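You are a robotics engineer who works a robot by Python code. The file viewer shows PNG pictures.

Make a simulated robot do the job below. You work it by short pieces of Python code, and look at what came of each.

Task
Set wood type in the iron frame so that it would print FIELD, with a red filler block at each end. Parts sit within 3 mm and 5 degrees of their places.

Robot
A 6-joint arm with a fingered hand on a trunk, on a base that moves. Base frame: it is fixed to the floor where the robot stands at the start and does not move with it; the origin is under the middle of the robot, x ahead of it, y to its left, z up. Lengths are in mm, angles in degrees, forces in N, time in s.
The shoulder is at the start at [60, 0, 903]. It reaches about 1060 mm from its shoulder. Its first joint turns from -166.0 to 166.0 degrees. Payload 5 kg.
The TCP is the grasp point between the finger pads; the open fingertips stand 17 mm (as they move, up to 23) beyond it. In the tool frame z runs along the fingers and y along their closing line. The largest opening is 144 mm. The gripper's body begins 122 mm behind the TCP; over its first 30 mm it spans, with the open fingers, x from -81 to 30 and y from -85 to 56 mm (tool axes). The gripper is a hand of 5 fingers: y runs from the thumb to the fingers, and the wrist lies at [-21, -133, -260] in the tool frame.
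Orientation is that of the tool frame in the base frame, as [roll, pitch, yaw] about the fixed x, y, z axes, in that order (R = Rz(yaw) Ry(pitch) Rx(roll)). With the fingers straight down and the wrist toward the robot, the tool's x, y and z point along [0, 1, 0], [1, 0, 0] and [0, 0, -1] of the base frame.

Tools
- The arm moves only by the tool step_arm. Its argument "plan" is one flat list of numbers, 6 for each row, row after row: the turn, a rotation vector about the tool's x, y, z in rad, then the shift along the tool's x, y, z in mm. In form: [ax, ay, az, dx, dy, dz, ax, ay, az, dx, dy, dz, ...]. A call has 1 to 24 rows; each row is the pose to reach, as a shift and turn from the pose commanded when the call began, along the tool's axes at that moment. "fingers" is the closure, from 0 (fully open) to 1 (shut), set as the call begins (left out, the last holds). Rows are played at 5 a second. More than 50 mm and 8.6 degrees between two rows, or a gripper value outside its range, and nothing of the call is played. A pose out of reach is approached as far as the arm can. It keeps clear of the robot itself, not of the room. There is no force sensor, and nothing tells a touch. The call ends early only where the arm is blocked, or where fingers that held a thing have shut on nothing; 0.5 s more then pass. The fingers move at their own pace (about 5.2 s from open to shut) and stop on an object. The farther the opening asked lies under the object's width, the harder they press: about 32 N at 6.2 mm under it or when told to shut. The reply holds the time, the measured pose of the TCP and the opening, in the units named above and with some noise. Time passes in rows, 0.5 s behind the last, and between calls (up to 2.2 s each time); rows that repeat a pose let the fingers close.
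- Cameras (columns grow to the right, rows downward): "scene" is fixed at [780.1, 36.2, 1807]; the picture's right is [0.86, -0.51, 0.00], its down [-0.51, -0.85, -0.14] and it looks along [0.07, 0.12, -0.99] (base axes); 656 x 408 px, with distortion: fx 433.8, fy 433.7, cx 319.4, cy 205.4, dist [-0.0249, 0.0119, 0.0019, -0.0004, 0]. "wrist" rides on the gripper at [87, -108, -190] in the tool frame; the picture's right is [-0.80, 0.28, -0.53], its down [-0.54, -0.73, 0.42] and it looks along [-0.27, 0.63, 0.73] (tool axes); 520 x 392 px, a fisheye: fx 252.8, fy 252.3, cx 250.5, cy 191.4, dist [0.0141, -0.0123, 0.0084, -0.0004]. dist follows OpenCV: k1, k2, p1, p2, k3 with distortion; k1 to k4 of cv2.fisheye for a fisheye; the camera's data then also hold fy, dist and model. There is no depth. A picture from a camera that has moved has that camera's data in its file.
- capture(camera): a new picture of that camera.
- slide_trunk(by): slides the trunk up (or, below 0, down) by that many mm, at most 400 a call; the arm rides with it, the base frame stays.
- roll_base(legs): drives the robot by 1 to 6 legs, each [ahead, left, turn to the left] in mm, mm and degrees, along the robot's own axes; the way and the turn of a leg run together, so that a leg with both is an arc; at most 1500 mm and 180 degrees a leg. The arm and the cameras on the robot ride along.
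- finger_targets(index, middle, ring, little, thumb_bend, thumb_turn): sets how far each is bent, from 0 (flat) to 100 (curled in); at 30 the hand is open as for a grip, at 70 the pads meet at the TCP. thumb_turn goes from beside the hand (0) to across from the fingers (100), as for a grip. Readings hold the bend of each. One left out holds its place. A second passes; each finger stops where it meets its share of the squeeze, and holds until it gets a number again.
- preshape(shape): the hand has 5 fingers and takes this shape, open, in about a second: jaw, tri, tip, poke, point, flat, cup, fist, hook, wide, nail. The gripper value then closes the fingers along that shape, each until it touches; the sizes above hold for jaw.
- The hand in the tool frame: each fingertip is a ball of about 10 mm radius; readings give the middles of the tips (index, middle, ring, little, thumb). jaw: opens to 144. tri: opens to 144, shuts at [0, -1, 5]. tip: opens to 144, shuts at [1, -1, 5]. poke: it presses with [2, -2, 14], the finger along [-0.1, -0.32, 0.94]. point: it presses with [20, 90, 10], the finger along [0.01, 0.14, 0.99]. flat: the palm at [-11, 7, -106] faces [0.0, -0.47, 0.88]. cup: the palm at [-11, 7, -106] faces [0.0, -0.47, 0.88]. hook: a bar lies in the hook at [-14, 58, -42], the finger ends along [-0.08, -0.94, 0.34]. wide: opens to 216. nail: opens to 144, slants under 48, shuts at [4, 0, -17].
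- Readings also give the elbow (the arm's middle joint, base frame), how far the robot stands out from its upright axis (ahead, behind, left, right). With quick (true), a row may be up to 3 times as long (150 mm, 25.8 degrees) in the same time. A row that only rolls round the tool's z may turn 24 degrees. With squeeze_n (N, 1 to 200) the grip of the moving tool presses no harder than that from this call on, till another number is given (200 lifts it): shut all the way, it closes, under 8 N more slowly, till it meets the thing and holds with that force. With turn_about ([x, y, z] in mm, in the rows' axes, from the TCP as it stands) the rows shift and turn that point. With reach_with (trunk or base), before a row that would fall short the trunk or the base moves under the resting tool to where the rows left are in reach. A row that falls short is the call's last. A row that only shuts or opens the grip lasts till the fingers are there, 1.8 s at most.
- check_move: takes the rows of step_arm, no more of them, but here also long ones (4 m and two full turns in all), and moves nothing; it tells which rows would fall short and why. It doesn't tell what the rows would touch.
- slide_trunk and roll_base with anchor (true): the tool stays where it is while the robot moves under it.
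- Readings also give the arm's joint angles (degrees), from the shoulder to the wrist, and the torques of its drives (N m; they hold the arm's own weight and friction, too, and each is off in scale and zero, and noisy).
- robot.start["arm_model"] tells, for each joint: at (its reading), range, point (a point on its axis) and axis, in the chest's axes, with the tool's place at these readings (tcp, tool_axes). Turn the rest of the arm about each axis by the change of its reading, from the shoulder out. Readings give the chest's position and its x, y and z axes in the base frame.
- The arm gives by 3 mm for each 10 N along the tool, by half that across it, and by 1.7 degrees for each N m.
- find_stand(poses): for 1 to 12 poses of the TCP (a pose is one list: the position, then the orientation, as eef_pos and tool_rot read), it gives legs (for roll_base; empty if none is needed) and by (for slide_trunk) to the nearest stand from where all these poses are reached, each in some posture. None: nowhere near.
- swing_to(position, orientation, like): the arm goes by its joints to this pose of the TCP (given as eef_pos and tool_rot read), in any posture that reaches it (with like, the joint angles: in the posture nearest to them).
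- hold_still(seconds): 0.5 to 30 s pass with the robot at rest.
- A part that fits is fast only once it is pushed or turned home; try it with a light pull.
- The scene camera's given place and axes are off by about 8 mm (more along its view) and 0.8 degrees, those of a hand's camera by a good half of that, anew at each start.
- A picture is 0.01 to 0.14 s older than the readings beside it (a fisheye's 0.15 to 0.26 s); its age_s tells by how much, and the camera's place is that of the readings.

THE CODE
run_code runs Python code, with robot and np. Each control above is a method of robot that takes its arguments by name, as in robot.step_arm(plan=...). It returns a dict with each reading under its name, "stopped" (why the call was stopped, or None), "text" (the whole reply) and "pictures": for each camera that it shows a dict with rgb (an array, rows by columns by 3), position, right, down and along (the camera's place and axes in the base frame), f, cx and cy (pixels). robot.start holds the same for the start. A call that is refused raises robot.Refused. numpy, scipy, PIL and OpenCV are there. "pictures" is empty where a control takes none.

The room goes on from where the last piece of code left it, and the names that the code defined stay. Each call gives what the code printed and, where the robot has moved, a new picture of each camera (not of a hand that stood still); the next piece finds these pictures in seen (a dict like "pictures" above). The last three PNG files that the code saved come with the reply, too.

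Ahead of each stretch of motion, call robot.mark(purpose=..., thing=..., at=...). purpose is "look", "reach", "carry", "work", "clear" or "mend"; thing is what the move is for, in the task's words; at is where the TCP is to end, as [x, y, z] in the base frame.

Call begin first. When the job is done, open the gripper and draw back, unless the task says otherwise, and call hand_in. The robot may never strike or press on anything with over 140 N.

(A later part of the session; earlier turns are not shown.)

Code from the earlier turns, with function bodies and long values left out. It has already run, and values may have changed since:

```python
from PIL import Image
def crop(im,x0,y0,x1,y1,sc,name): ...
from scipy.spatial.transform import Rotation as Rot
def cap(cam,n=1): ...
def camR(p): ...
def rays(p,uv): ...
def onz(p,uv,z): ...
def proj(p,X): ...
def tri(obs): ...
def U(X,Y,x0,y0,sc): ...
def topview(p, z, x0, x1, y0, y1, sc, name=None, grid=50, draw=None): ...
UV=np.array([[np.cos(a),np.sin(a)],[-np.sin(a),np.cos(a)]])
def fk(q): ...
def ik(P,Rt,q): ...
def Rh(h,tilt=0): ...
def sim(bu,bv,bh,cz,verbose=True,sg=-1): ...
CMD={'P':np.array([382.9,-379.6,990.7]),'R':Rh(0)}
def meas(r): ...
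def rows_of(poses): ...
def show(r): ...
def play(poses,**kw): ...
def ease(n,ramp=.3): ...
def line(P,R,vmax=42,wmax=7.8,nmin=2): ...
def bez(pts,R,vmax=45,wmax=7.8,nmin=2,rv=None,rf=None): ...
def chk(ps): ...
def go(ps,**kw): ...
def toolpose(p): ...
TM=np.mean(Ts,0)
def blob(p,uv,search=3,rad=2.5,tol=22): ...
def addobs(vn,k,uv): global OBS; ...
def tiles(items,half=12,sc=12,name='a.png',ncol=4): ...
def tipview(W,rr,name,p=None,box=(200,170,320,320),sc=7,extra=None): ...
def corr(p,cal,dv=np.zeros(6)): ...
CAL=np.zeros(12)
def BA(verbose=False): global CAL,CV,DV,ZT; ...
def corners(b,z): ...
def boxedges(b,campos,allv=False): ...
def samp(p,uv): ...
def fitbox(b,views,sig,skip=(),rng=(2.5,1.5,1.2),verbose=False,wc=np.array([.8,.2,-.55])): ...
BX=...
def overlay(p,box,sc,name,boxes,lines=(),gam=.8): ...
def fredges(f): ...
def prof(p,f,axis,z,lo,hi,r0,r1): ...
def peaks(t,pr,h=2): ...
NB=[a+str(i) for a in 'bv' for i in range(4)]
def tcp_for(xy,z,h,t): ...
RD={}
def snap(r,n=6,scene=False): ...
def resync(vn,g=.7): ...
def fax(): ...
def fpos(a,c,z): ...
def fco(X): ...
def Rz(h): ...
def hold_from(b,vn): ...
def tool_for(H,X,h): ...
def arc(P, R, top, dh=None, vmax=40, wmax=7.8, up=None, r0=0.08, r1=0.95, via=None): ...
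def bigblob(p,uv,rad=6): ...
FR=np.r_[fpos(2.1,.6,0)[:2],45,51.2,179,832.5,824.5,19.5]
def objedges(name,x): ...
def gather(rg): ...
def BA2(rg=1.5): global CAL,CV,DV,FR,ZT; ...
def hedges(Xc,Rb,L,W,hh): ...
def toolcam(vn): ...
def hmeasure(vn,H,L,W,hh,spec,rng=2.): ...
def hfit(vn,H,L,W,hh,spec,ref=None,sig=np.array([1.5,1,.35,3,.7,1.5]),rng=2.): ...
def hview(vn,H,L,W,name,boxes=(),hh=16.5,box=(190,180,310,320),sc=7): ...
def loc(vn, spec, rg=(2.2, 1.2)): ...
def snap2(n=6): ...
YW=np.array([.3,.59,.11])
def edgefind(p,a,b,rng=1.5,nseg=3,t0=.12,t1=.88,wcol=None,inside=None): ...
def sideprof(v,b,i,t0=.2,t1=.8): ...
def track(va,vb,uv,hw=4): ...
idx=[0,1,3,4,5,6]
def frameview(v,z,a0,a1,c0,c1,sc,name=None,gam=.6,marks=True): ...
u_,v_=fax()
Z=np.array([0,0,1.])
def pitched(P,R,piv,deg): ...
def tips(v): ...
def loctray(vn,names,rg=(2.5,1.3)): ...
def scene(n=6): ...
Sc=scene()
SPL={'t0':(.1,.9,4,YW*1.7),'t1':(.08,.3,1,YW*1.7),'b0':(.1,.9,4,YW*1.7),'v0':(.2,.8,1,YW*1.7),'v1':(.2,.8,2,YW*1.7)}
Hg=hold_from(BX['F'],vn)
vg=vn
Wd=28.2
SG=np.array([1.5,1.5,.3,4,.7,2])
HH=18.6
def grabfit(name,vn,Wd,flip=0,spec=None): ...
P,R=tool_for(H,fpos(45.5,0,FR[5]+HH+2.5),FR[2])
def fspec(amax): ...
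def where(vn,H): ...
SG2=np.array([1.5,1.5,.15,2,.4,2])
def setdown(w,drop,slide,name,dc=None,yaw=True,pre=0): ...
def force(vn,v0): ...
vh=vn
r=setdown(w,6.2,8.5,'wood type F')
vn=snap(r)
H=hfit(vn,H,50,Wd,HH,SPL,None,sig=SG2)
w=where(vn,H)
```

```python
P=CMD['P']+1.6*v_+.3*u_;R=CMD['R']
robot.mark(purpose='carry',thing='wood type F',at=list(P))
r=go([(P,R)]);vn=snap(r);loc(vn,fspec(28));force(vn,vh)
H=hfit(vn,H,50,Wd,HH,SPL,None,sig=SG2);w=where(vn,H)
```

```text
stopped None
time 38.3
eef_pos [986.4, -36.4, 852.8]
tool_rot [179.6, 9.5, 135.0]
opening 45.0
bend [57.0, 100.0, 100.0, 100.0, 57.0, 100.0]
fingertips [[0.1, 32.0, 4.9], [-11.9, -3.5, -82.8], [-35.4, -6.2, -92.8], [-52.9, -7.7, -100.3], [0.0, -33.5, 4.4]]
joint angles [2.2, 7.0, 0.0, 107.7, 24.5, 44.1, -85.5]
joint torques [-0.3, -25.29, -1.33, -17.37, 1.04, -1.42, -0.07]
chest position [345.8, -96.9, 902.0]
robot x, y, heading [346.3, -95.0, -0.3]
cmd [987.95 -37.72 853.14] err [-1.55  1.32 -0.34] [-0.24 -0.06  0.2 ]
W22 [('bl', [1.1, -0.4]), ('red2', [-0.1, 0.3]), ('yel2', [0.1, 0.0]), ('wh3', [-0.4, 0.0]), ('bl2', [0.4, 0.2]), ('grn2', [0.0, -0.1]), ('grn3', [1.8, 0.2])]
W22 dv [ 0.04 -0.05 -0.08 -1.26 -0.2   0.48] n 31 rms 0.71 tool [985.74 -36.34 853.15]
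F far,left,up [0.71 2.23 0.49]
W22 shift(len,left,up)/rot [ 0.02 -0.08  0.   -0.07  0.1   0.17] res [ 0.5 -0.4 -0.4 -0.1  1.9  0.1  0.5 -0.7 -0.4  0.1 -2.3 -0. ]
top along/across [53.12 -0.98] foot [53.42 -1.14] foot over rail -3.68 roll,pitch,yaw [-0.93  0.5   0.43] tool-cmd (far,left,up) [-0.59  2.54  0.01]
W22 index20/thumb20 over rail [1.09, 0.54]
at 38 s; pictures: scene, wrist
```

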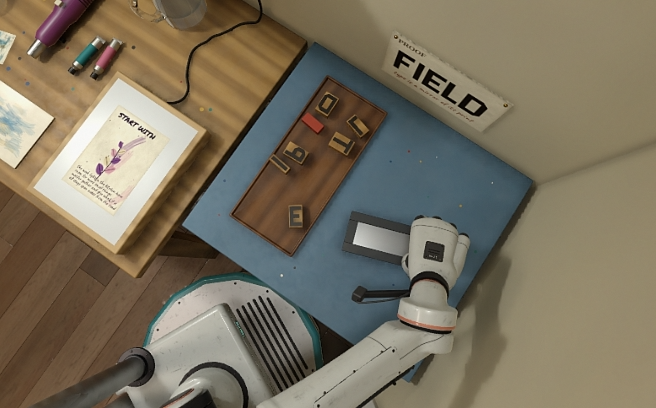

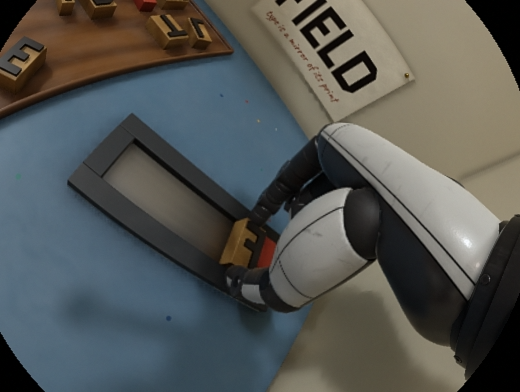

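```python
def release(name,f=0.59):
    robot.mark(purpose='clear',thing=name,at=list(CMD['P']));return play([(CMD['P'],CMD['R'])]*2,fingers=f)
r=release('wood type F');vn=snap(r);loc(vn,fspec(25))
def seated(vn,a,Wd,spec=None):
    P,R=CV[vn]['tool'];X=fpos(a,0,FR[6]+HH);Hs=(R.T@(X-P),R.T@Rz(FR[2]))
    sp=dict(spec or SPL);sp['v1']=(.1,.55,2,YW*1.7);sp['b0']=(.1,.8,3,None)
    Hs=hfit(vn,Hs,50,Wd,HH,sp,None,sig=np.array([1.5,1.5,.05,.3,.1,2]));return where(vn,Hs),Hs
w,Hs=seated(vn,53.3,Wd);hview(vn,Hs,50,Wd,'a.png',hh=HH)
# tray rim (left side) profile in several views
tu=np.r_[UV[0],0];tv=np.r_[UV[1],0]
for v in('S0','W3','W5','W18'):
    c=CV[v];t=np.arange(-85,-40,.25);wv=np.arange(740,800,1.)
    X=t[:,None,None]*tv+wv[None,:,None]*tu+np.array([0,0,827.])
    pr=samp(c,proj(c,X.reshape(-1,3)).reshape(len(t),len(wv),2)).mean(1)
    print(v,'slope',round((c['position']@tv+62)/(c['position'][2]-827),2),peaks(t,pr,3))
```

```text
stopped None
time 40.0
eef_pos [986.3, -37.6, 851.3]
tool_rot [179.5, 9.5, 135.0]
opening 59.4
bend [53.0, 93.0, 96.0, 96.0, 53.0, 100.0]
fingertips [[0.2, 39.7, 6.3], [-12.3, -4.5, -68.1], [-35.9, -9.0, -81.1], [-52.0, -12.2, -87.5], [-0.5, -41.2, 3.6]]
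joint angles [2.2, 7.1, 0.0, 107.8, 24.6, 44.0, -85.7]
joint torques [-1.6, -25.55, -1.47, -16.86, 1.36, -0.93, 0.0]
chest position [345.8, -97.0, 901.9]
robot x, y, heading [346.3, -95.0, -0.3]
cmd [987.95 -37.72 853.14] err [-1.65  0.12 -1.84] [-0.17 -0.13  0.22]
W23 [('bl', [0.1, -0.6]), ('red2', [-0.2, -0.1]), ('yel2', [-0.3, -0.2]), ('wh3', [-0.1, -0.0]), ('bl2', [-0.1, -0.1]), ('grn2', [-0.2, -0.2]), ('grn3', [1.0, 0.2])]
W23 dv [ 0.02  0.05 -0.05 -0.48 -0.42  0.55] n 31 rms 0.53 tool [986.88 -37.47 852.56]
W23 shift(len,left,up)/rot [-0.4  -0.23 -0.   -0.31  0.01  0.39] res [-1.  -0.3 -0.9 -0.3  2.4  0.5  0.6 -0.   0.9 -1.   0. ]
top along/across [53.51 -0.4 ] foot [53.61 -0.41] foot over rail -8.77 roll,pitch,yaw [-0.31  0.01  0.39] tool-cmd (far,left,up) [-0.58  0.94 -0.58]
W23 index20/thumb20 over rail [0.5, -0.07]
S0 slope -0.24 [(-83.0, -3), (-75.25, -4), (-72.0, 6), (-68.5, -34), (-64.75, 47), (-59.75, 12)]
W3 slope 0.1 [(-82.25, -4), (-68.25, -19), (-65.5, 48), (-62.25, -27), (-60.25, 20), (-55.25, 4)]
W5 slope 0.19 [(-84.0, -4), (-70.5, -6), (-68.25, -18), (-66.25, 46), (-62.5, -38), (-60.25, 32), (-57.5, 4), (-55.75, 4)]
W18 slope 0.03 [(-78.75, -6), (-68.25, -16), (-65.5, 38), (-61.0, 23), (-55.25, 3)]
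at 40 s; pictures: scene, wrist, a.png
```

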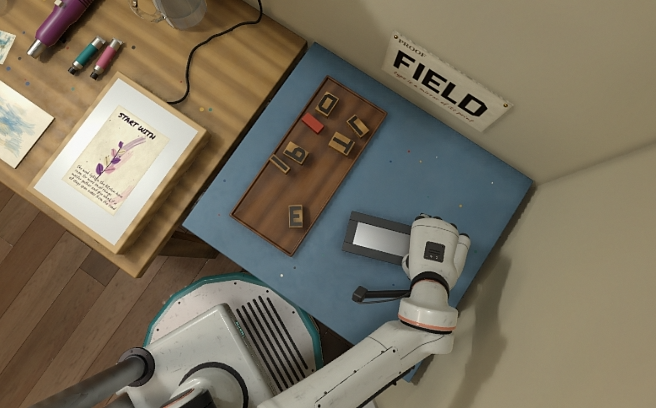

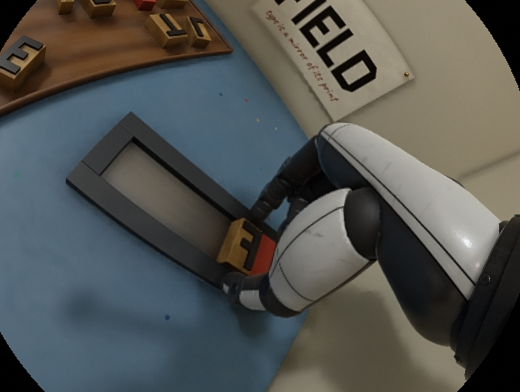

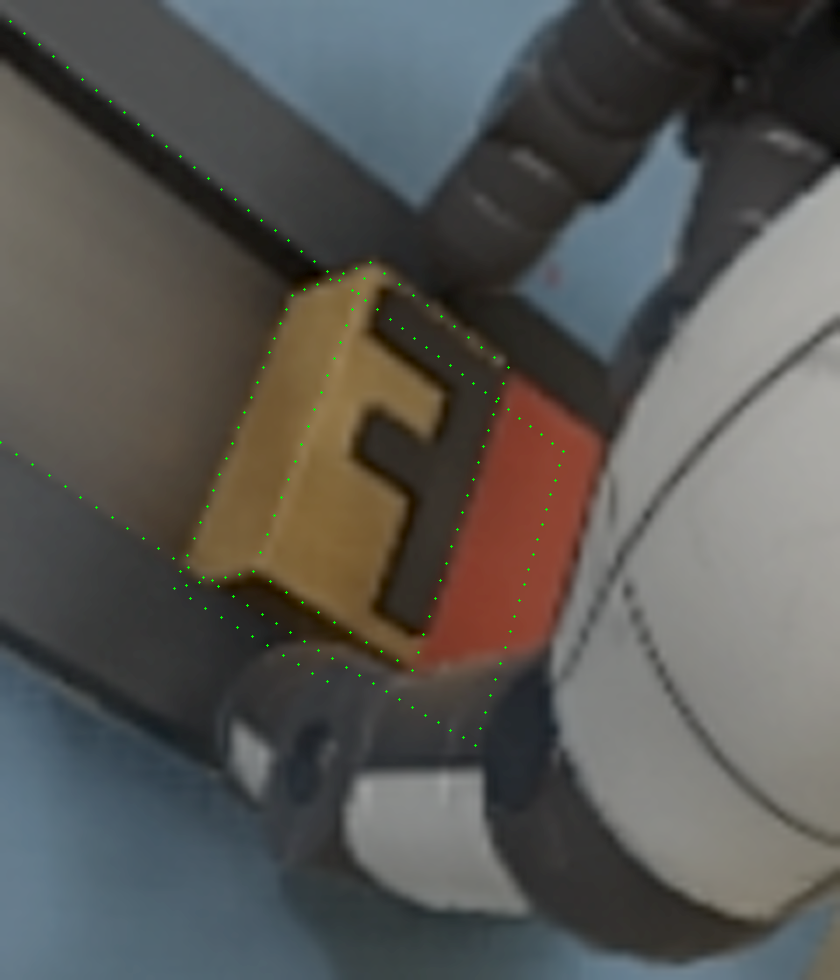

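```python
for v in('S0','W3','W4','W7','W20'):
    c=CV[v];t=np.arange(-255,-205,.25);wv=np.arange(890,930,1.)
    X=t[:,None,None]*tv+wv[None,:,None]*tu+np.array([0,0,829.])
    pr=samp(c,proj(c,X.reshape(-1,3)).reshape(len(t),len(wv),2)).mean(1)
    print(v,'slope',round((c['position']@tv+230)/(c['position'][2]-829),2),peaks(t,pr,3))
for v in('S0','W3','W4','W5'):
    c=CV[v];t=np.arange(1070,1115,.25);wv=np.arange(-160,-130,1.)
    X=t[:,None,None]*tu+wv[None,:,None]*tv+np.array([0,0,829.])
    pr=samp(c,proj(c,X.reshape(-1,3)).reshape(len(t),len(wv),2)).mean(1)
    print(v,'slope',round((c['position']@tu-1090)/(c['position'][2]-829),2),peaks(t,pr,2))
a=topview(CV['W5'],829,790,850,275,335,8,grid=10,draw=[(corners(BX['I'],0),(0,255,0))]);b=topview(CV['W3'],829,790,850,275,335,8,grid=10,draw=[(corners(BX['I'],0),(0,255,0))])
Image.fromarray(np.hstack([a,b])).save('a.png')
```

```text
S0 slope -0.06 [(-238.25, -9), (-229.75, -15), (-226.75, 25), (-224.0, -10), (-221.75, 7)]
W3 slope 0.63 [(-228.75, -22), (-223.25, -9), (-220.25, 13)]
W4 slope 0.93 [(-246.0, -3), (-234.5, -3), (-228.5, -6), (-218.5, 4), (-209.0, 6)]
W7 slope -0.81 [(-244.75, -17), (-238.5, -5), (-235.75, -20), (-232.5, 5), (-227.75, 23), (-223.75, -3), (-206.5, -4)]
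W20 slope -0.68 [(-243.25, -14), (-234.25, -22), (-227.5, 25), (-206.0, -4)]
S0 slope -0.38 [(1093.25, 4), (1096.25, -22), (1099.25, 24), (1102.0, -12), (1104.5, 14)]
W3 slope -0.99 [(1089.75, 3), (1093.5, -12), (1099.5, 9), (1103.75, 9)]
W4 slope -1.37 [(1089.25, 3), (1093.0, -13), (1098.5, 10), (1104.0, 8)]
W5 slope -1.58 [(1092.5, -12), (1099.0, 10), (1104.75, 8)]
at 40 s; pictures: a.png
```

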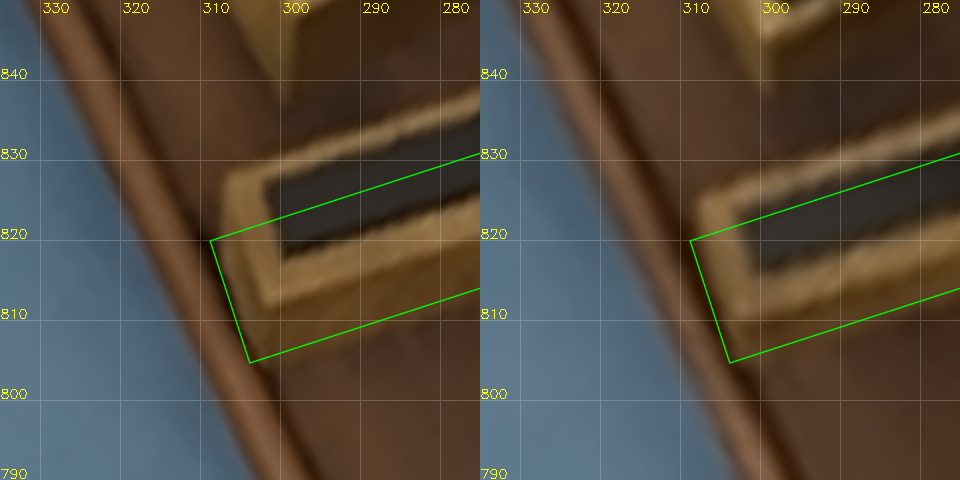

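```python
CMD['P']=CMD['P']+np.array([-.9,.2,0])
def reach(name,label,tilt,zt=848.8,flip=0,dh=None,top=915,f=.58,via=None,**kw):
    P,R=tcp_for(BX[name][:2],0,BX[name][2]+flip,tilt);P[2]=zt
    ps=arc(P,R,top,dh=dh,vmax=46,via=via,**kw);print(len(ps))
    robot.mark(purpose='reach',thing=label,at=list(P));return golong(ps,fingers=f)
def golong(ps,**kw):
    if len(ps)<=24: return go(ps,**kw)
    t=chk([ps[i] for i in np.unique(np.linspace(0,len(ps)-1,24).round().astype(int))])
    if 'every row' not in t: print('NOT PLAYED',t);return None
    k=min(24,len(ps)-3);r=go(ps[:k],**kw)
    if r is None or r['stopped'] or 'out of reach' in r['text']: return r
    return go(ps[k:])
r=reach('I','wood type I',-10,zt=849.7);vn=snap(r);loctray(vn,['I','P','T','E'])
print(hold_from(BX['I'],vn)[0])
overlay(CV[vn],(150,130,330,330),5,'a.png',[BX[k] for k in('I','P','E')])
Sc=scene();_=frameview(Sc,842.3,-120,120,-55,55,5,'b.png',gam=.8)
```

```text
14
stopped None
time 43.8
eef_pos [817.3, 281.0, 847.1]
tool_rot [-179.9, 9.7, -162.0]
opening 60.5
bend [53.0, 93.0, 95.0, 96.0, 53.0, 100.0]
fingertips [[-0.3, 40.8, 5.3], [-12.3, -4.5, -68.1], [-36.6, -10.4, -79.3], [-50.8, -11.8, -88.2], [0.3, -42.1, 3.8]]
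joint angles [-29.8, 11.0, 0.0, 103.4, 24.6, 65.9, -121.4]
joint torques [-1.1, -26.02, -1.41, -16.25, 2.11, 0.92, -0.03]
chest position [345.2, -96.0, 903.1]
robot x, y, heading [346.3, -95.0, -0.3]
cmd [817.58 280.37 849.7 ] err [-0.28  0.63 -2.6 ] [-0.19  0.25 -0.  ]
W24 [('red', [1.0, 0.4]), ('blue', [0.7, 0.1])]
W24 dv [-0.01 -0.03 -0.06 -0.65 -0.92  0.17] n 14 rms 0.37 tool [816.75 280.63 847.55] -cmd [-0.83  0.26 -2.15]
[-2.93  0.3   4.36]
at 44 s; pictures: scene, wrist, a.png, b.png
```

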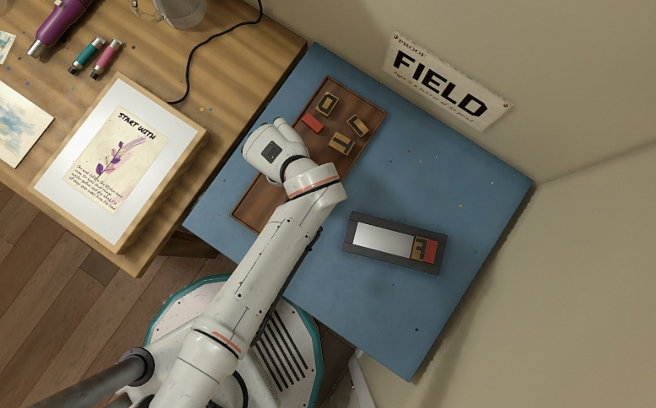

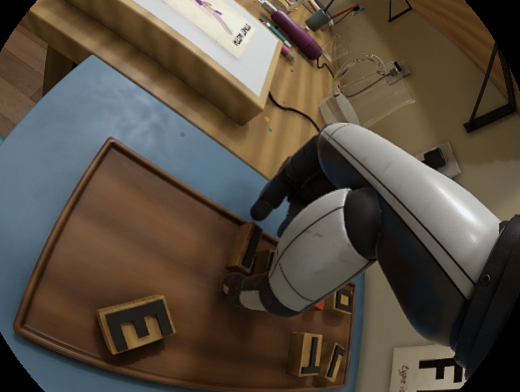

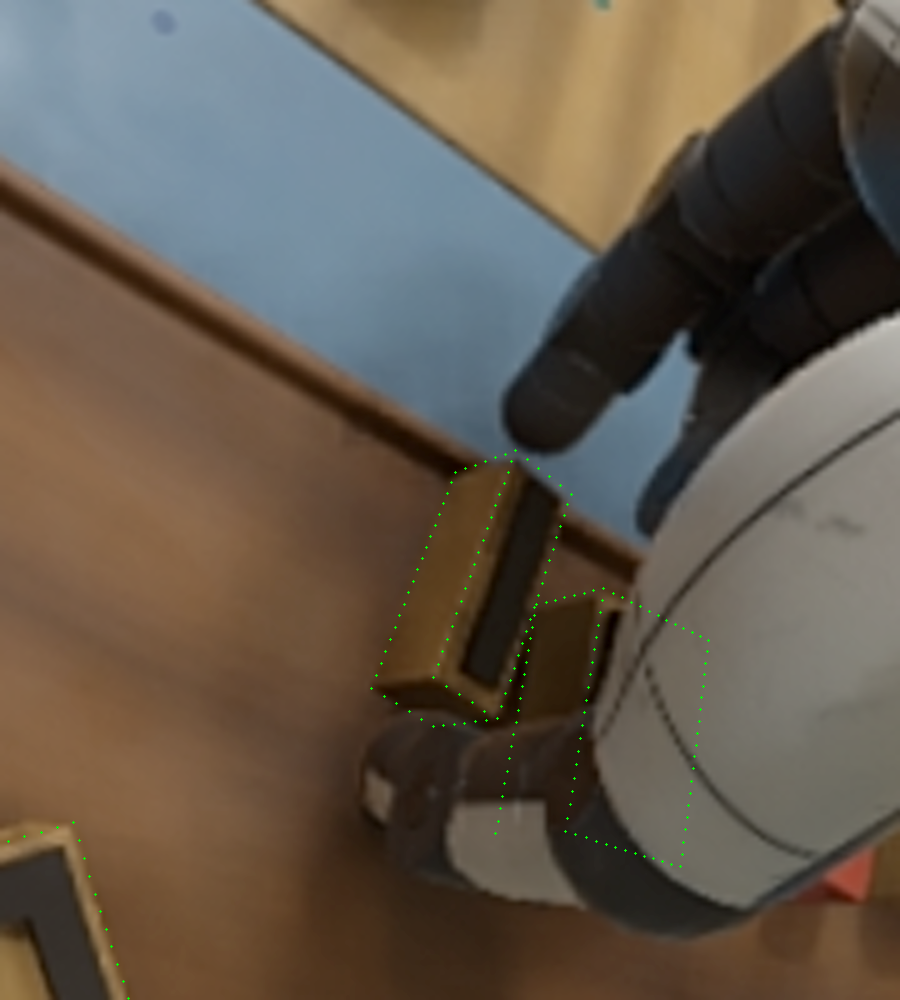

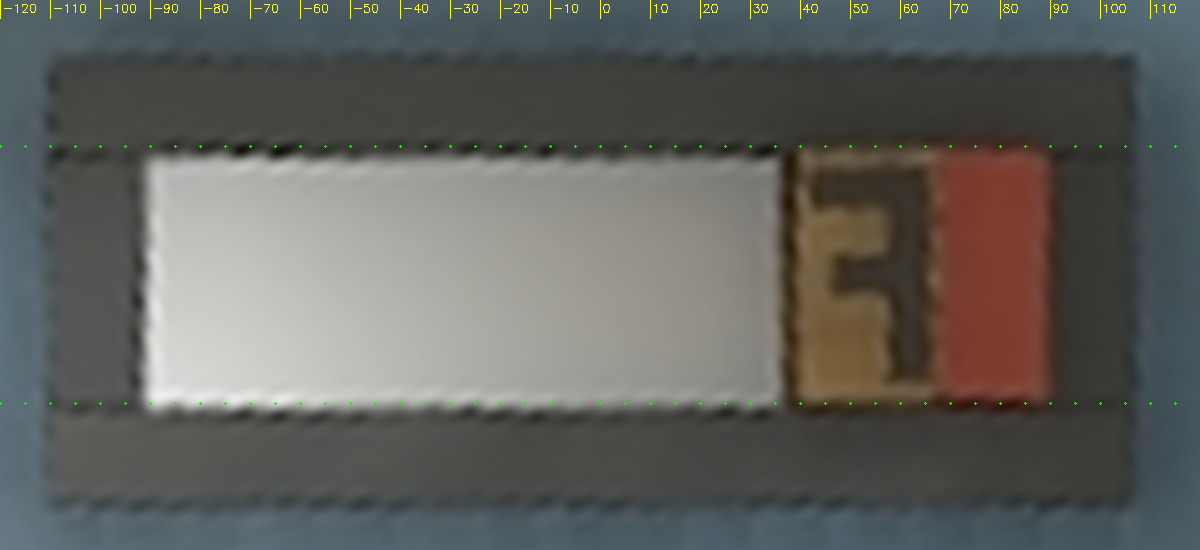

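```python
P=CMD['P']+2.6*Z-.9*CMD['R'][:,0]*[1,1,0];R=CMD['R']
robot.mark(purpose='reach',thing='wood type I',at=list(P))
r=go([(P,R)]);vn=snap(r);loctray(vn,['I','P','T','E']);print(hold_from(BX['I'],vn)[0])
if 848.9<CV[vn]['tool'][0][2]<850.4:
    r=play([(CMD['P'],CMD['R'])]*2,fingers=1.0,squeeze_n=10);vn=snap(r);loctray(vn,['P','T','E'])
    Wd=15.8;H=grabfit('I',vn,Wd);hview(vn,H,50,Wd,'a.png',hh=HH)
```

```text
stopped None
time 44.5
eef_pos [819.7, 280.4, 851.8]
tool_rot [-179.9, 9.7, -162.1]
opening 60.5
bend [53.0, 93.0, 95.0, 96.0, 53.0, 100.0]
fingertips [[-0.3, 40.8, 5.3], [-12.3, -4.5, -68.1], [-36.6, -10.4, -79.3], [-50.8, -11.8, -88.2], [0.3, -42.1, 3.8]]
joint angles [-29.7, 10.9, 0.0, 103.0, 24.2, 66.4, -121.2]
joint torques [-1.43, -25.96, -1.35, -16.5, 2.01, 0.91, 0.04]
chest position [345.2, -96.0, 903.1]
robot x, y, heading [346.3, -95.0, -0.3]
cmd [818.43 280.64 852.3 ] err [ 1.27 -0.24 -0.5 ] [-0.19  0.26 -0.1 ]
W25 [('red', [1.4, -1.2]), ('blue', [1.1, -1.1])]
W25 dv [ 0.   -0.09  0.04  0.18 -1.4  -0.41] n 13 rms 0.53 tool [818.88 279.67 851.03] -cmd [ 0.46 -0.98 -1.27]
[-0.63  1.88  7.49]
at 44 s; pictures: scene, wrist
```

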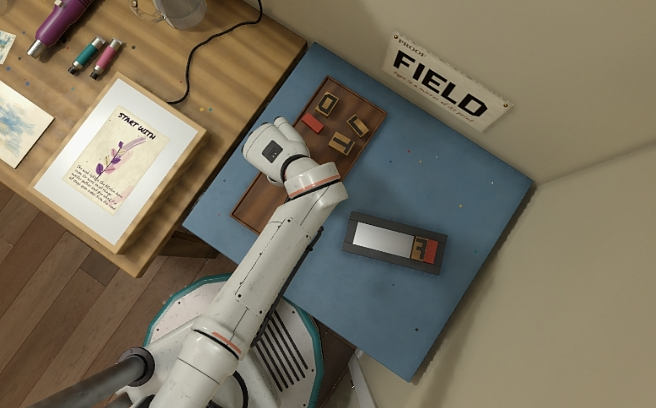

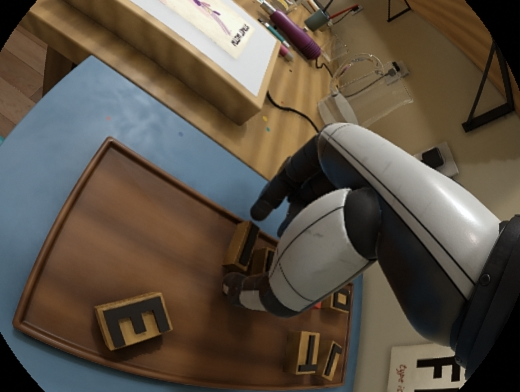

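```python
P=CMD['P']-1.0*Z+.6*CMD['R'][:,0]*[1,1,0];R=CMD['R']
robot.mark(purpose='reach',thing='wood type I',at=list(P))
r=play([(P,R)]*2,fingers=1.0,squeeze_n=10);vn=snap(r);loctray(vn,['P','T','E'])
Wd=15.8;H=grabfit('I',vn,Wd);hview(vn,H,50,Wd,'a.png',hh=HH)
```

```text
stopped None
time 45.4
eef_pos [818.8, 281.5, 851.0]
tool_rot [-179.9, 9.7, -162.1]
opening 45.6
bend [56.0, 93.0, 95.0, 96.0, 57.0, 100.0]
fingertips [[0.4, 33.7, 5.9], [-12.3, -4.5, -68.1], [-36.6, -10.4, -79.3], [-50.8, -11.8, -88.2], [-0.1, -35.2, 4.1]]
joint angles [-29.7, 11.0, 0.0, 103.0, 24.3, 66.4, -121.3]
joint torques [-1.3, -26.59, -1.43, -15.93, 2.0, 0.71, 0.0]
chest position [345.1, -96.0, 903.1]
robot x, y, heading [346.3, -95.0, -0.3]
cmd [817.87 280.46 851.3 ] err [ 0.93  1.04 -0.3 ] [-0.19  0.26 -0.1 ]
W26 [('red', [1.6, -1.6]), ('blue', [1.5, -1.3])]
W26 dv [-0.01 -0.1   0.04  0.17 -1.52 -0.89] n 13 rms 0.54 tool [819.2  279.7  850.22] -cmd [ 1.34 -0.76 -1.08]
W26 shift(len,left,up)/rot [-1.14  0.55 -0.09 -3.67  2.26 -0.63] res [-0.   0.6 -0.3 -1.   1.  -0.4 -0.6 -0.5  7.3  1.4 -1.7  0.6]
W26 shift(len,left,up)/rot [ 0.04  0.03  0.    0.07 -0.07  0.04] res [ 0.9 -0.1 -0.9  0.2  0.7 -0.8  0.2 -0.4 -2.2  0.5]
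H [0.45 1.04 6.59]
at 45 s; pictures: scene, wrist, a.png
```

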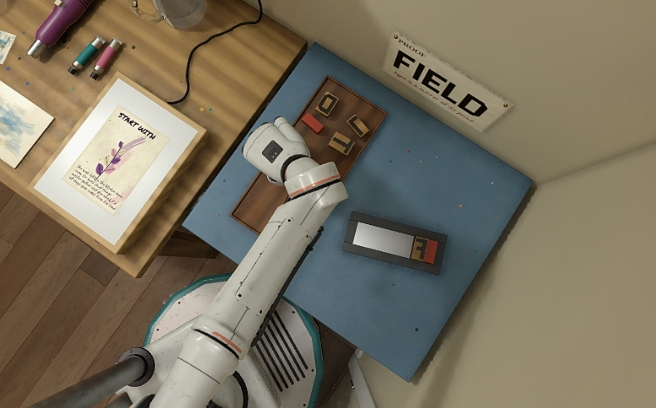

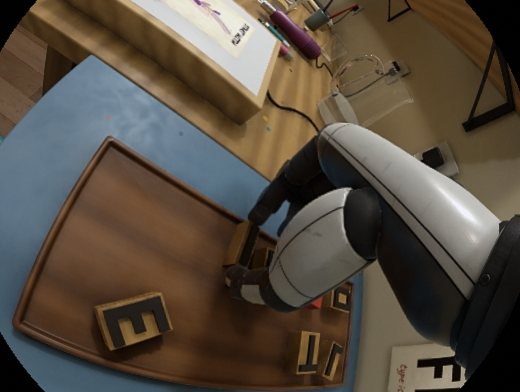

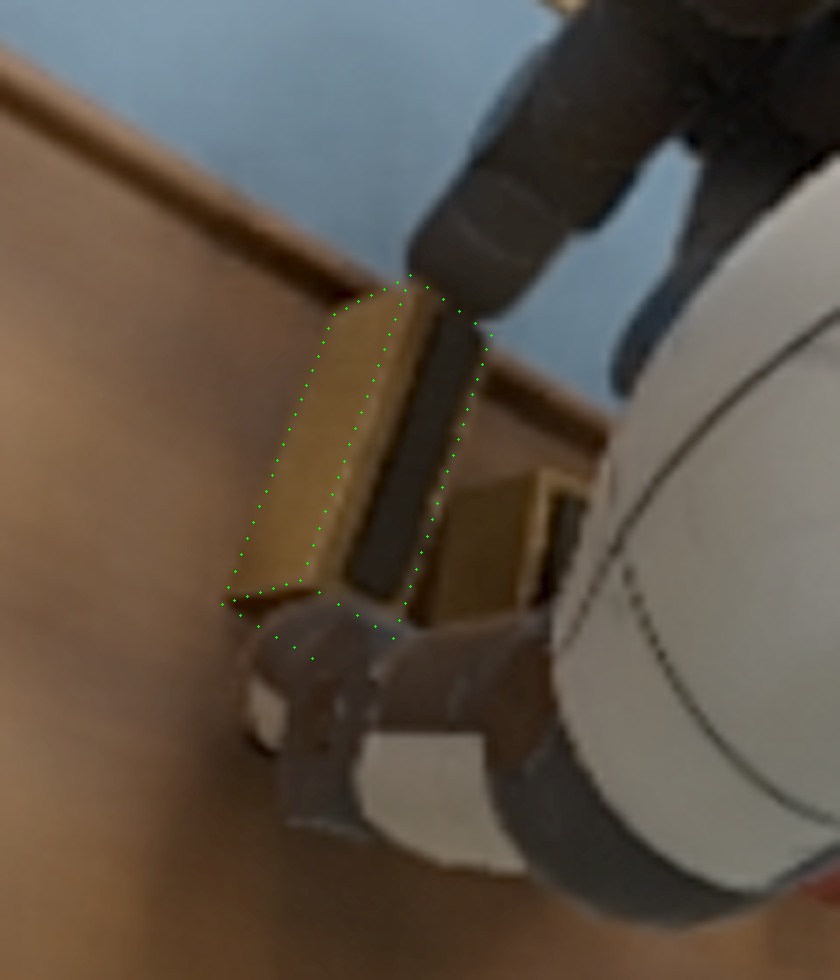

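```python
H=hold_from(BX['I'],vn);H=(H[0]+[-.3,-1.5,.1],H[1]);H_I=H;print(H[0])
def carry(label,a,dh=None,top=905,via=None,over=3.3,c=-.3,**kw):
    P,R=tool_for(H,fpos(a,c,FR[5]+HH+over),FR[2])
    robot.mark(purpose='carry',thing=label,at=list(P+3*v_-6.5*Z));ps=arc(P,R,top,dh=dh,via=via,**kw);print(len(ps))
    return golong(ps)
r=carry('wood type I',28.5);vn=snap(r);vh=vn;loc(vn,fspec(12))
H=hfit(vn,H,50,Wd,HH,SPL,None,sig=SG2,rng=2.5);w=where(vn,H);hview(vn,H,50,Wd,'a.png',hh=HH)
```

```text
[-0.76  0.44  6.74]
14
stopped None
time 48.7
eef_pos [968.7, -19.4, 861.1]
tool_rot [180.0, 9.8, 134.9]
opening 44.2
bend [57.0, 100.0, 100.0, 100.0, 58.0, 100.0]
fingertips [[0.1, 32.0, 5.9], [-12.5, -2.8, -83.7], [-35.1, -6.5, -93.2], [-50.9, -7.7, -100.1], [0.1, -34.0, 3.6]]
joint angles [-0.3, 3.9, 0.0, 110.1, 21.8, 43.2, -80.9]
joint torques [-1.92, -24.79, -1.45, -17.02, 1.36, -1.29, -0.01]
chest position [345.5, -96.2, 901.5]
robot x, y, heading [346.3, -95.0, -0.3]
cmd [969.31 -19.49 861.02] err [-0.61  0.09  0.08] [ 0.08 -0.04  0.02]
W27 [('bl', [-0.3, 0.6]), ('red2', [-0.7, 0.2]), ('yel2', [-0.6, 0.2]), ('wh3', [-0.6, 0.2]), ('bl2', [-0.5, 0.5]), ('grn3', [0.2, 1.4])]
W27 dv [ 0.01  0.03 -0.14  0.17  0.49  0.93] n 32 rms 0.65 tool [969.51 -19.13 861.88]
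W27 shift(len,left,up)/rot [-0.34  0.85 -0.02 -2.34  0.32 -0.1 ] res [ 0.4 -0.3 -0.7 -0.2  6.5 -0.4 -0.2  0.3 -0.2  0.7 -0.5 -0.3]
top along/across [27.31 -0.22] foot [28.03 -0.3 ] foot over rail 4.16 roll,pitch,yaw [-2.23  0.24 -0.23] tool-cmd (far,left,up) [0.39 0.12 0.86]
W27 index20/thumb20 over rail [9.56, 9.57]
at 49 s; pictures: scene, wrist, a.png
```

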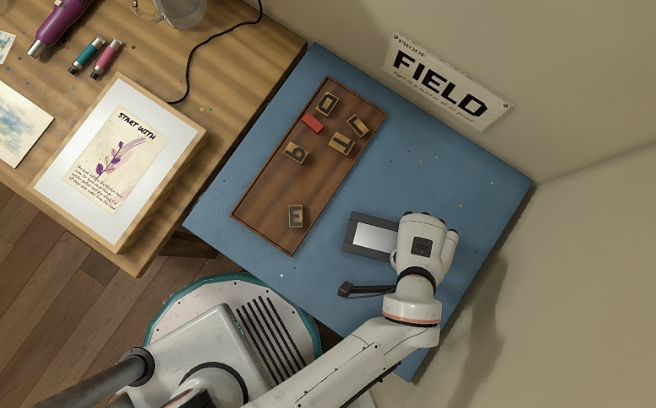

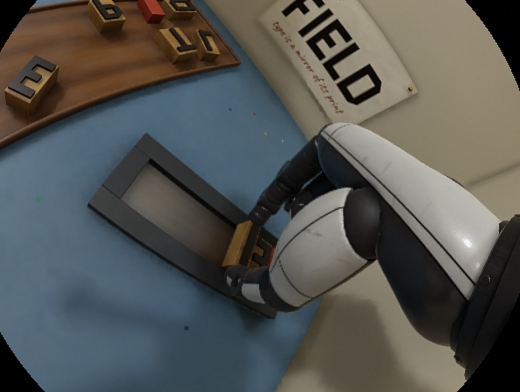

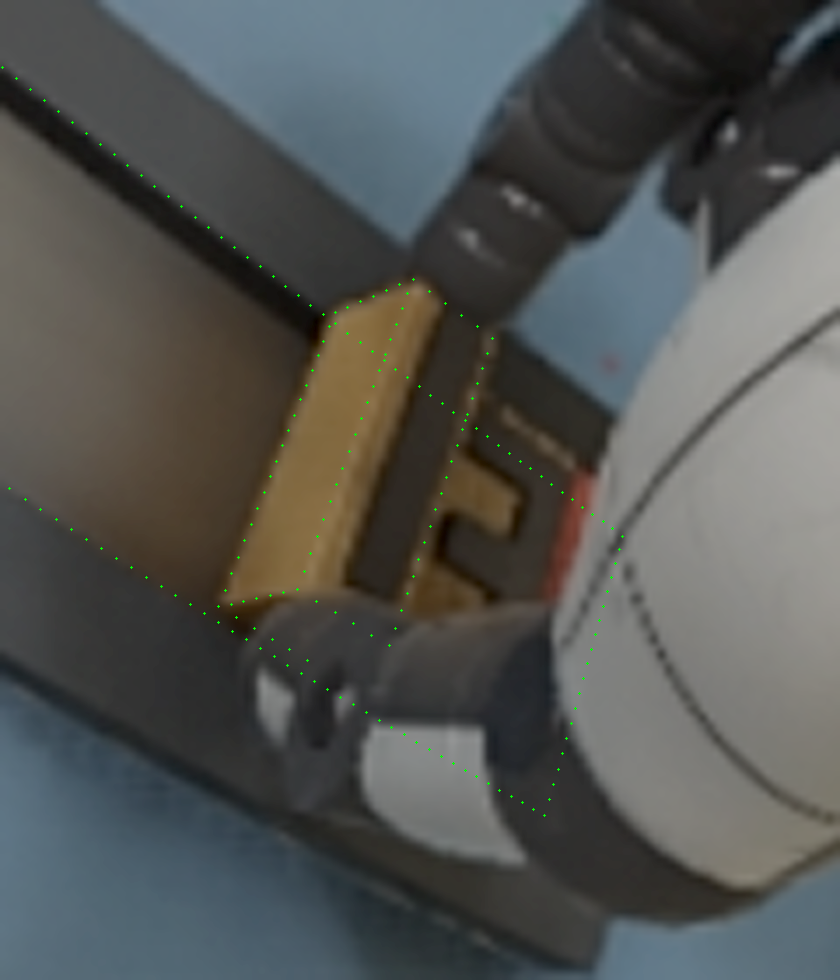

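```python
SG3=np.array([1.5,1.5,.15,.5,.4,2])
r=setdown(w,8.6,4.7,'wood type I',dc=.1);vn=snap(r);loc(vn,fspec(12));force(vn,vh)
H=hfit(vn,H,50,Wd,HH,SPL,None,sig=SG3);w=where(vn,H)
_=frameview(vn,FR[5],0,100,-45,50,10,'a.png',gam=.6)
```

```text
stopped None
time 50.1
eef_pos [972.4, -20.6, 852.2]
tool_rot [-179.9, 9.8, 134.9]
opening 44.3
bend [57.0, 100.0, 100.0, 100.0, 58.0, 100.0]
fingertips [[0.1, 32.0, 5.9], [-12.5, -2.8, -83.7], [-35.1, -6.5, -93.2], [-50.9, -7.7, -100.1], [0.1, -34.0, 3.6]]
joint angles [0.0, 4.9, 0.0, 110.2, 23.0, 42.4, -81.9]
joint torques [-0.83, -24.52, -1.37, -17.84, 1.16, -1.66, -0.05]
chest position [345.4, -96.2, 901.4]
robot x, y, heading [346.3, -95.0, -0.3]
cmd [972.7  -22.75 852.42] err [-0.3   2.15 -0.22] [ 0.01  0.03 -0.23]
W28 [('bl', [1.4, 0.4]), ('red2', [0.2, 1.1]), ('yel2', [0.3, 0.9]), ('bl2', [0.4, 1.0]), ('grn3', [2.2, 1.3])]
W28 dv [ 0.04 -0.06 -0.02 -1.62  0.99  0.83] n 32 rms 0.63 tool [971.03 -20.42 852.96]
F far,left,up [-0.54  2.55  0.44]
W28 shift(len,left,up)/rot [-0.18  0.01 -0.    0.35  0.17 -0.13] res [ 1.   0.3 -0.7  0.1  1.1 -0.5 -0.7 -0.2 -0.1  0.4 -0.3 -0.4]
top along/across [29.32 -0.21] foot [29.94 -0.35] foot over rail -4.76 roll,pitch,yaw [-1.91  0.42 -0.27] tool-cmd (far,left,up) [0.46 2.83 0.55]
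W28 index20/thumb20 over rail [0.64, 0.66]
at 50 s; pictures: scene, wrist, a.png
```

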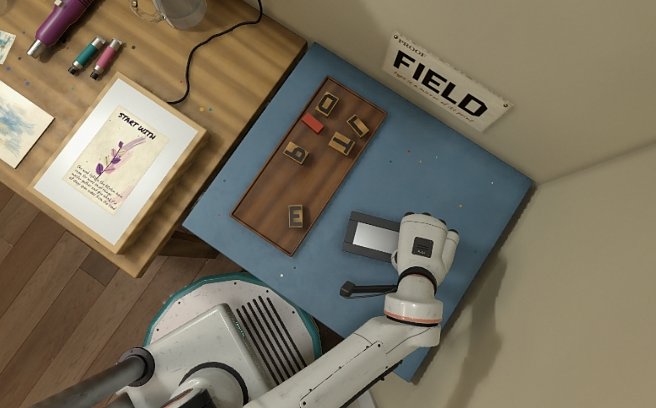

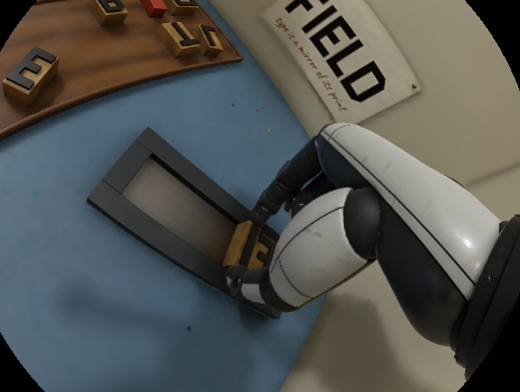

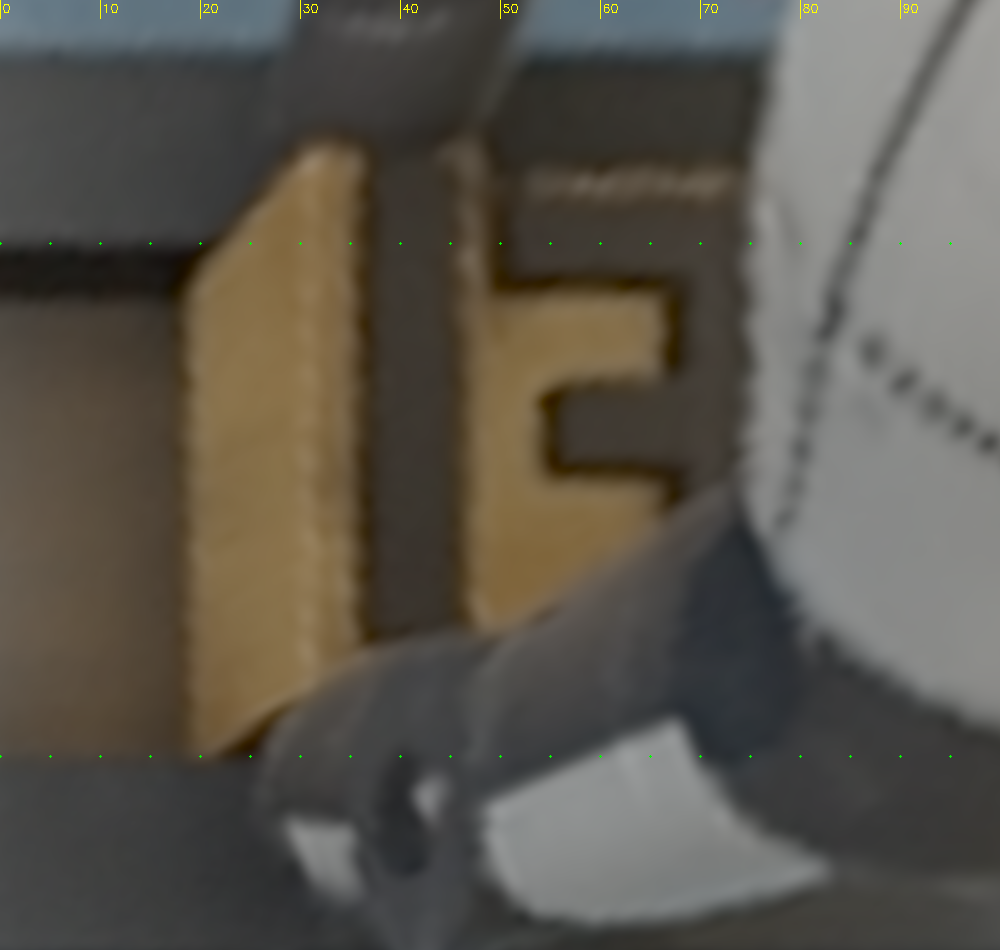

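```python
CMD_=CMD['P']-.8*v_
robot.mark(purpose='clear',thing='wood type I',at=list(CMD_))
r=play([(CMD_,CMD['R'])]*2,fingers=.59);vn=snap(r);loc(vn,fspec(10))
w,Hs=seated(vn,30.5,Wd);hview(vn,Hs,50,Wd,'a.png',hh=HH)
b=BX['E'].copy();print(fitbox(b,[CV[v] for v in('S0','W3','W24','W27')],np.array([9,9,9,.3,9,.3,5.]),skip=NB,rng=(1.5,1.2)))
def simpath(ps,q,C=np.array([345.3,-96.2,902.]),vb=True):
    Rb=Rz(-.3);out=[]
    for P,R in ps:
        q,e=ik(Rb.T@(P-C),Rb.T@R,q);pts=fk(q)[2]@Rb.T+C;cam=P+R@TM
        out.append(np.r_[q[idx],e,UV@pts[5,:2],UV@cam[:2],cam[2],P[2]])
    print(np.round(out).astype(int));return q
for tilt in(0,8):
    P,R=tcp_for(BX['E'][:2],839,BX['E'][2],tilt);ps=arc(P,R,915,dh=-163,vmax=46,wmax=8.4);print(tilt,len(ps),chk(ps[::-2][::-1]));simpath(ps[::-2][::-1],r['joint angles'])
```

```text
stopped None
time 51.9
eef_pos [972.6, -21.1, 851.9]
tool_rot [-180.0, 9.8, 134.9]
opening 59.6
bend [53.0, 93.0, 95.0, 96.0, 54.0, 100.0]
fingertips [[-0.2, 40.7, 6.5], [-12.5, -6.2, -67.3], [-34.9, -9.7, -79.1], [-51.2, -11.9, -88.2], [0.0, -41.2, 5.0]]
joint angles [0.1, 4.8, 0.0, 110.3, 23.2, 42.2, -82.2]
joint torques [-2.08, -23.71, -1.4, -16.69, 1.3, -1.04, 0.03]
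chest position [345.4, -96.2, 901.5]
robot x, y, heading [346.3, -95.0, -0.3]
cmd [972.14 -22.19 852.42] err [ 0.46  1.09 -0.52] [ 0.08 -0.04 -0.21]
W29 [('bl', [-0.7, -1.5]), ('red2', [-0.8, -0.7]), ('yel2', [-1.0, -0.9]), ('bl2', [-0.8, -0.7]), ('grn3', [0.5, -1.3])]
W29 dv [-0.   -0.03 -0.09 -0.22 -1.48  0.77] n 32 rms 0.7 tool [972.6  -22.27 852.68]
W29 shift(len,left,up)/rot [ 0.05 -0.9  -0.   -0.61  0.01 -0.32] res [-0.6 -1.4 -0.8 -0.6  1.7  0.4  0.6  1.3  1.  -1.9  0.4]
top along/across [31.34  0.05] foot [31.54  0.05] foot over rail -8.77 roll,pitch,yaw [-0.61  0.01 -0.32] tool-cmd (far,left,up) [ 0.27 -0.38  0.27]
W29 index20/thumb20 over rail [0.42, 0.33]
(array([ 791.63,  161.14, -118.62,   49.99,   30.22,  843.4 ,  824.9 ]), np.float64(0.49921559357623024))
0 24 every row is in reach
[[   0    3  108   19   46  -79    0  737 -449  728 -351 1056  885]
 [  -7   -3  112    1   40  -43    0  725 -387  742 -289 1077  903]
 [ -15   -6  114  -23   41   -4    0  725 -332  769 -241 1083  907]
 [ -22   -6  114  -43   51   26    0  731 -279  800 -203 1087  910]
 [ -29   -4  111  -55   65   45    0  745 -231  833 -176 1090  911]
 [ -34    0  107  -62   81   59    0  764 -189  865 -160 1092  911]
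 [ -38    5  102  -66   95   69    0  787 -154  893 -154 1093  910]
 [ -40   10   96  -69  110   77    0  812 -127  915 -157 1093  909]
 [ -42   14   91  -71  123   84    0  837 -108  929 -167 1091  906]
 [ -42   19   86  -71  134   92    0  861  -98  934 -181 1087  900]
 [ -42   23   83  -67  140  104    0  880  -94  928 -194 1069  880]
 [ -42   24   86  -62  134  111    0  882  -93  926 -195 1038  849]]
8 24 every row is in reach
[[   0    3  108   18   46  -79    0  737 -449  728 -351 1056  885]
 [  -7   -3  112    2   41  -44    0  726 -390  742 -291 1078  903]
 [ -14   -6  114  -20   41   -7    0  723 -339  767 -245 1086  907]
 [ -21   -7  114  -39   49   24    0  726 -288  796 -209 1091  910]
 [ -28   -5  113  -52   62   46    0  734 -241  825 -183 1095  911]
 [ -34   -3  110  -60   76   62    0  748 -197  853 -166 1098  911]
 [ -38    1  106  -65   90   74    0  765 -158  878 -157 1101  910]
 [ -41    6  101  -68  104   85    0  786 -125  897 -156 1101  909]
 [ -44   11   96  -70  116   94    0  809  -98  909 -159 1101  906]
 [ -45   16   90  -70  128  103    0  834  -78  914 -166 1097  900]
 [ -45   21   87  -68  135  114    0  857  -65  911 -172 1079  880]
 [ -45   22   89  -63  129  121    0  859  -63  910 -172 1048  849]]
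at 52 s; pictures: scene, wrist, a.png
```

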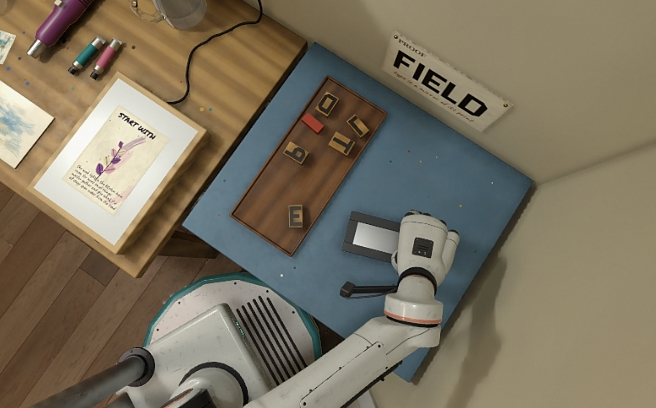

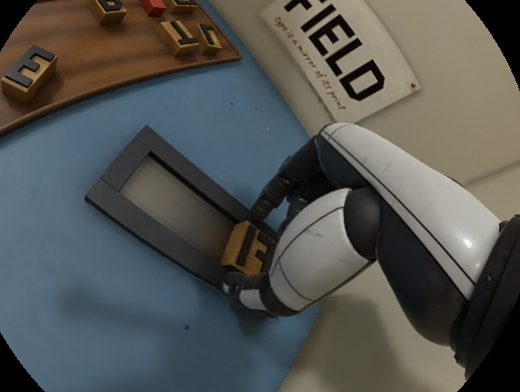

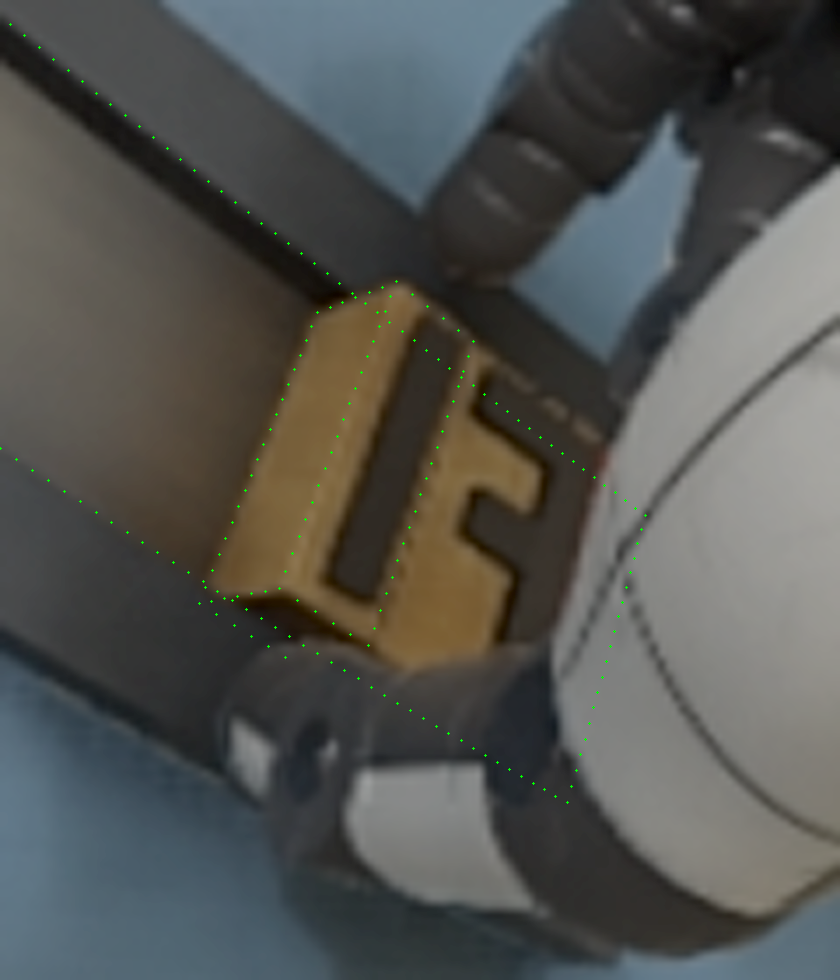

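```python
r=reach('E','wood type E',0,zt=849.6,dh=-163,wmax=8.4);vn=snap(r);loctray(vn,['E','P','T'])
print(hold_from(BX['E'],vn)[0])
overlay(CV[vn],(150,130,330,330),5,'a.png',[BX[k] for k in('P','E')])
Sc=scene();_=frameview(Sc,842.3,-120,120,-55,55,5,'b.png',gam=.8)
```

```text
24
stopped None
time 57.1
eef_pos [794.0, 160.4, 846.6]
tool_rot [179.6, 0.0, -28.7]
opening 61.1
bend [53.0, 93.0, 95.0, 96.0, 52.0, 100.0]
fingertips [[0.6, 40.3, 4.5], [-12.7, -6.0, -67.1], [-34.9, -9.7, -79.1], [-51.2, -11.9, -88.2], [-0.6, -41.2, 3.6]]
joint angles [-41.8, 24.3, 0.0, 85.3, -61.9, 134.0, 111.0]
joint torques [-0.92, -29.91, -1.4, -13.59, -0.82, 0.8, -0.04]
chest position [345.5, -96.2, 902.5]
robot x, y, heading [346.3, -95.0, -0.3]
cmd [792.97 161.24 849.6 ] err [ 1.03 -0.84 -3.  ] [-0.35  0.19 -0.05]
W30 [('red', [-1.9, -0.2]), ('blue', [-1.6, -0.8]), ('grn3', [-1.1, 2.7])]
W30 dv [-0.02 -0.23 -0.12  1.66 -0.15  5.23] n 13 rms 0.85 tool [795.   160.19 851.92] -cmd [ 2.03 -1.05  2.32]
[-3.51  0.81  8.4 ]
at 57 s; pictures: scene, wrist, a.png, b.png
```

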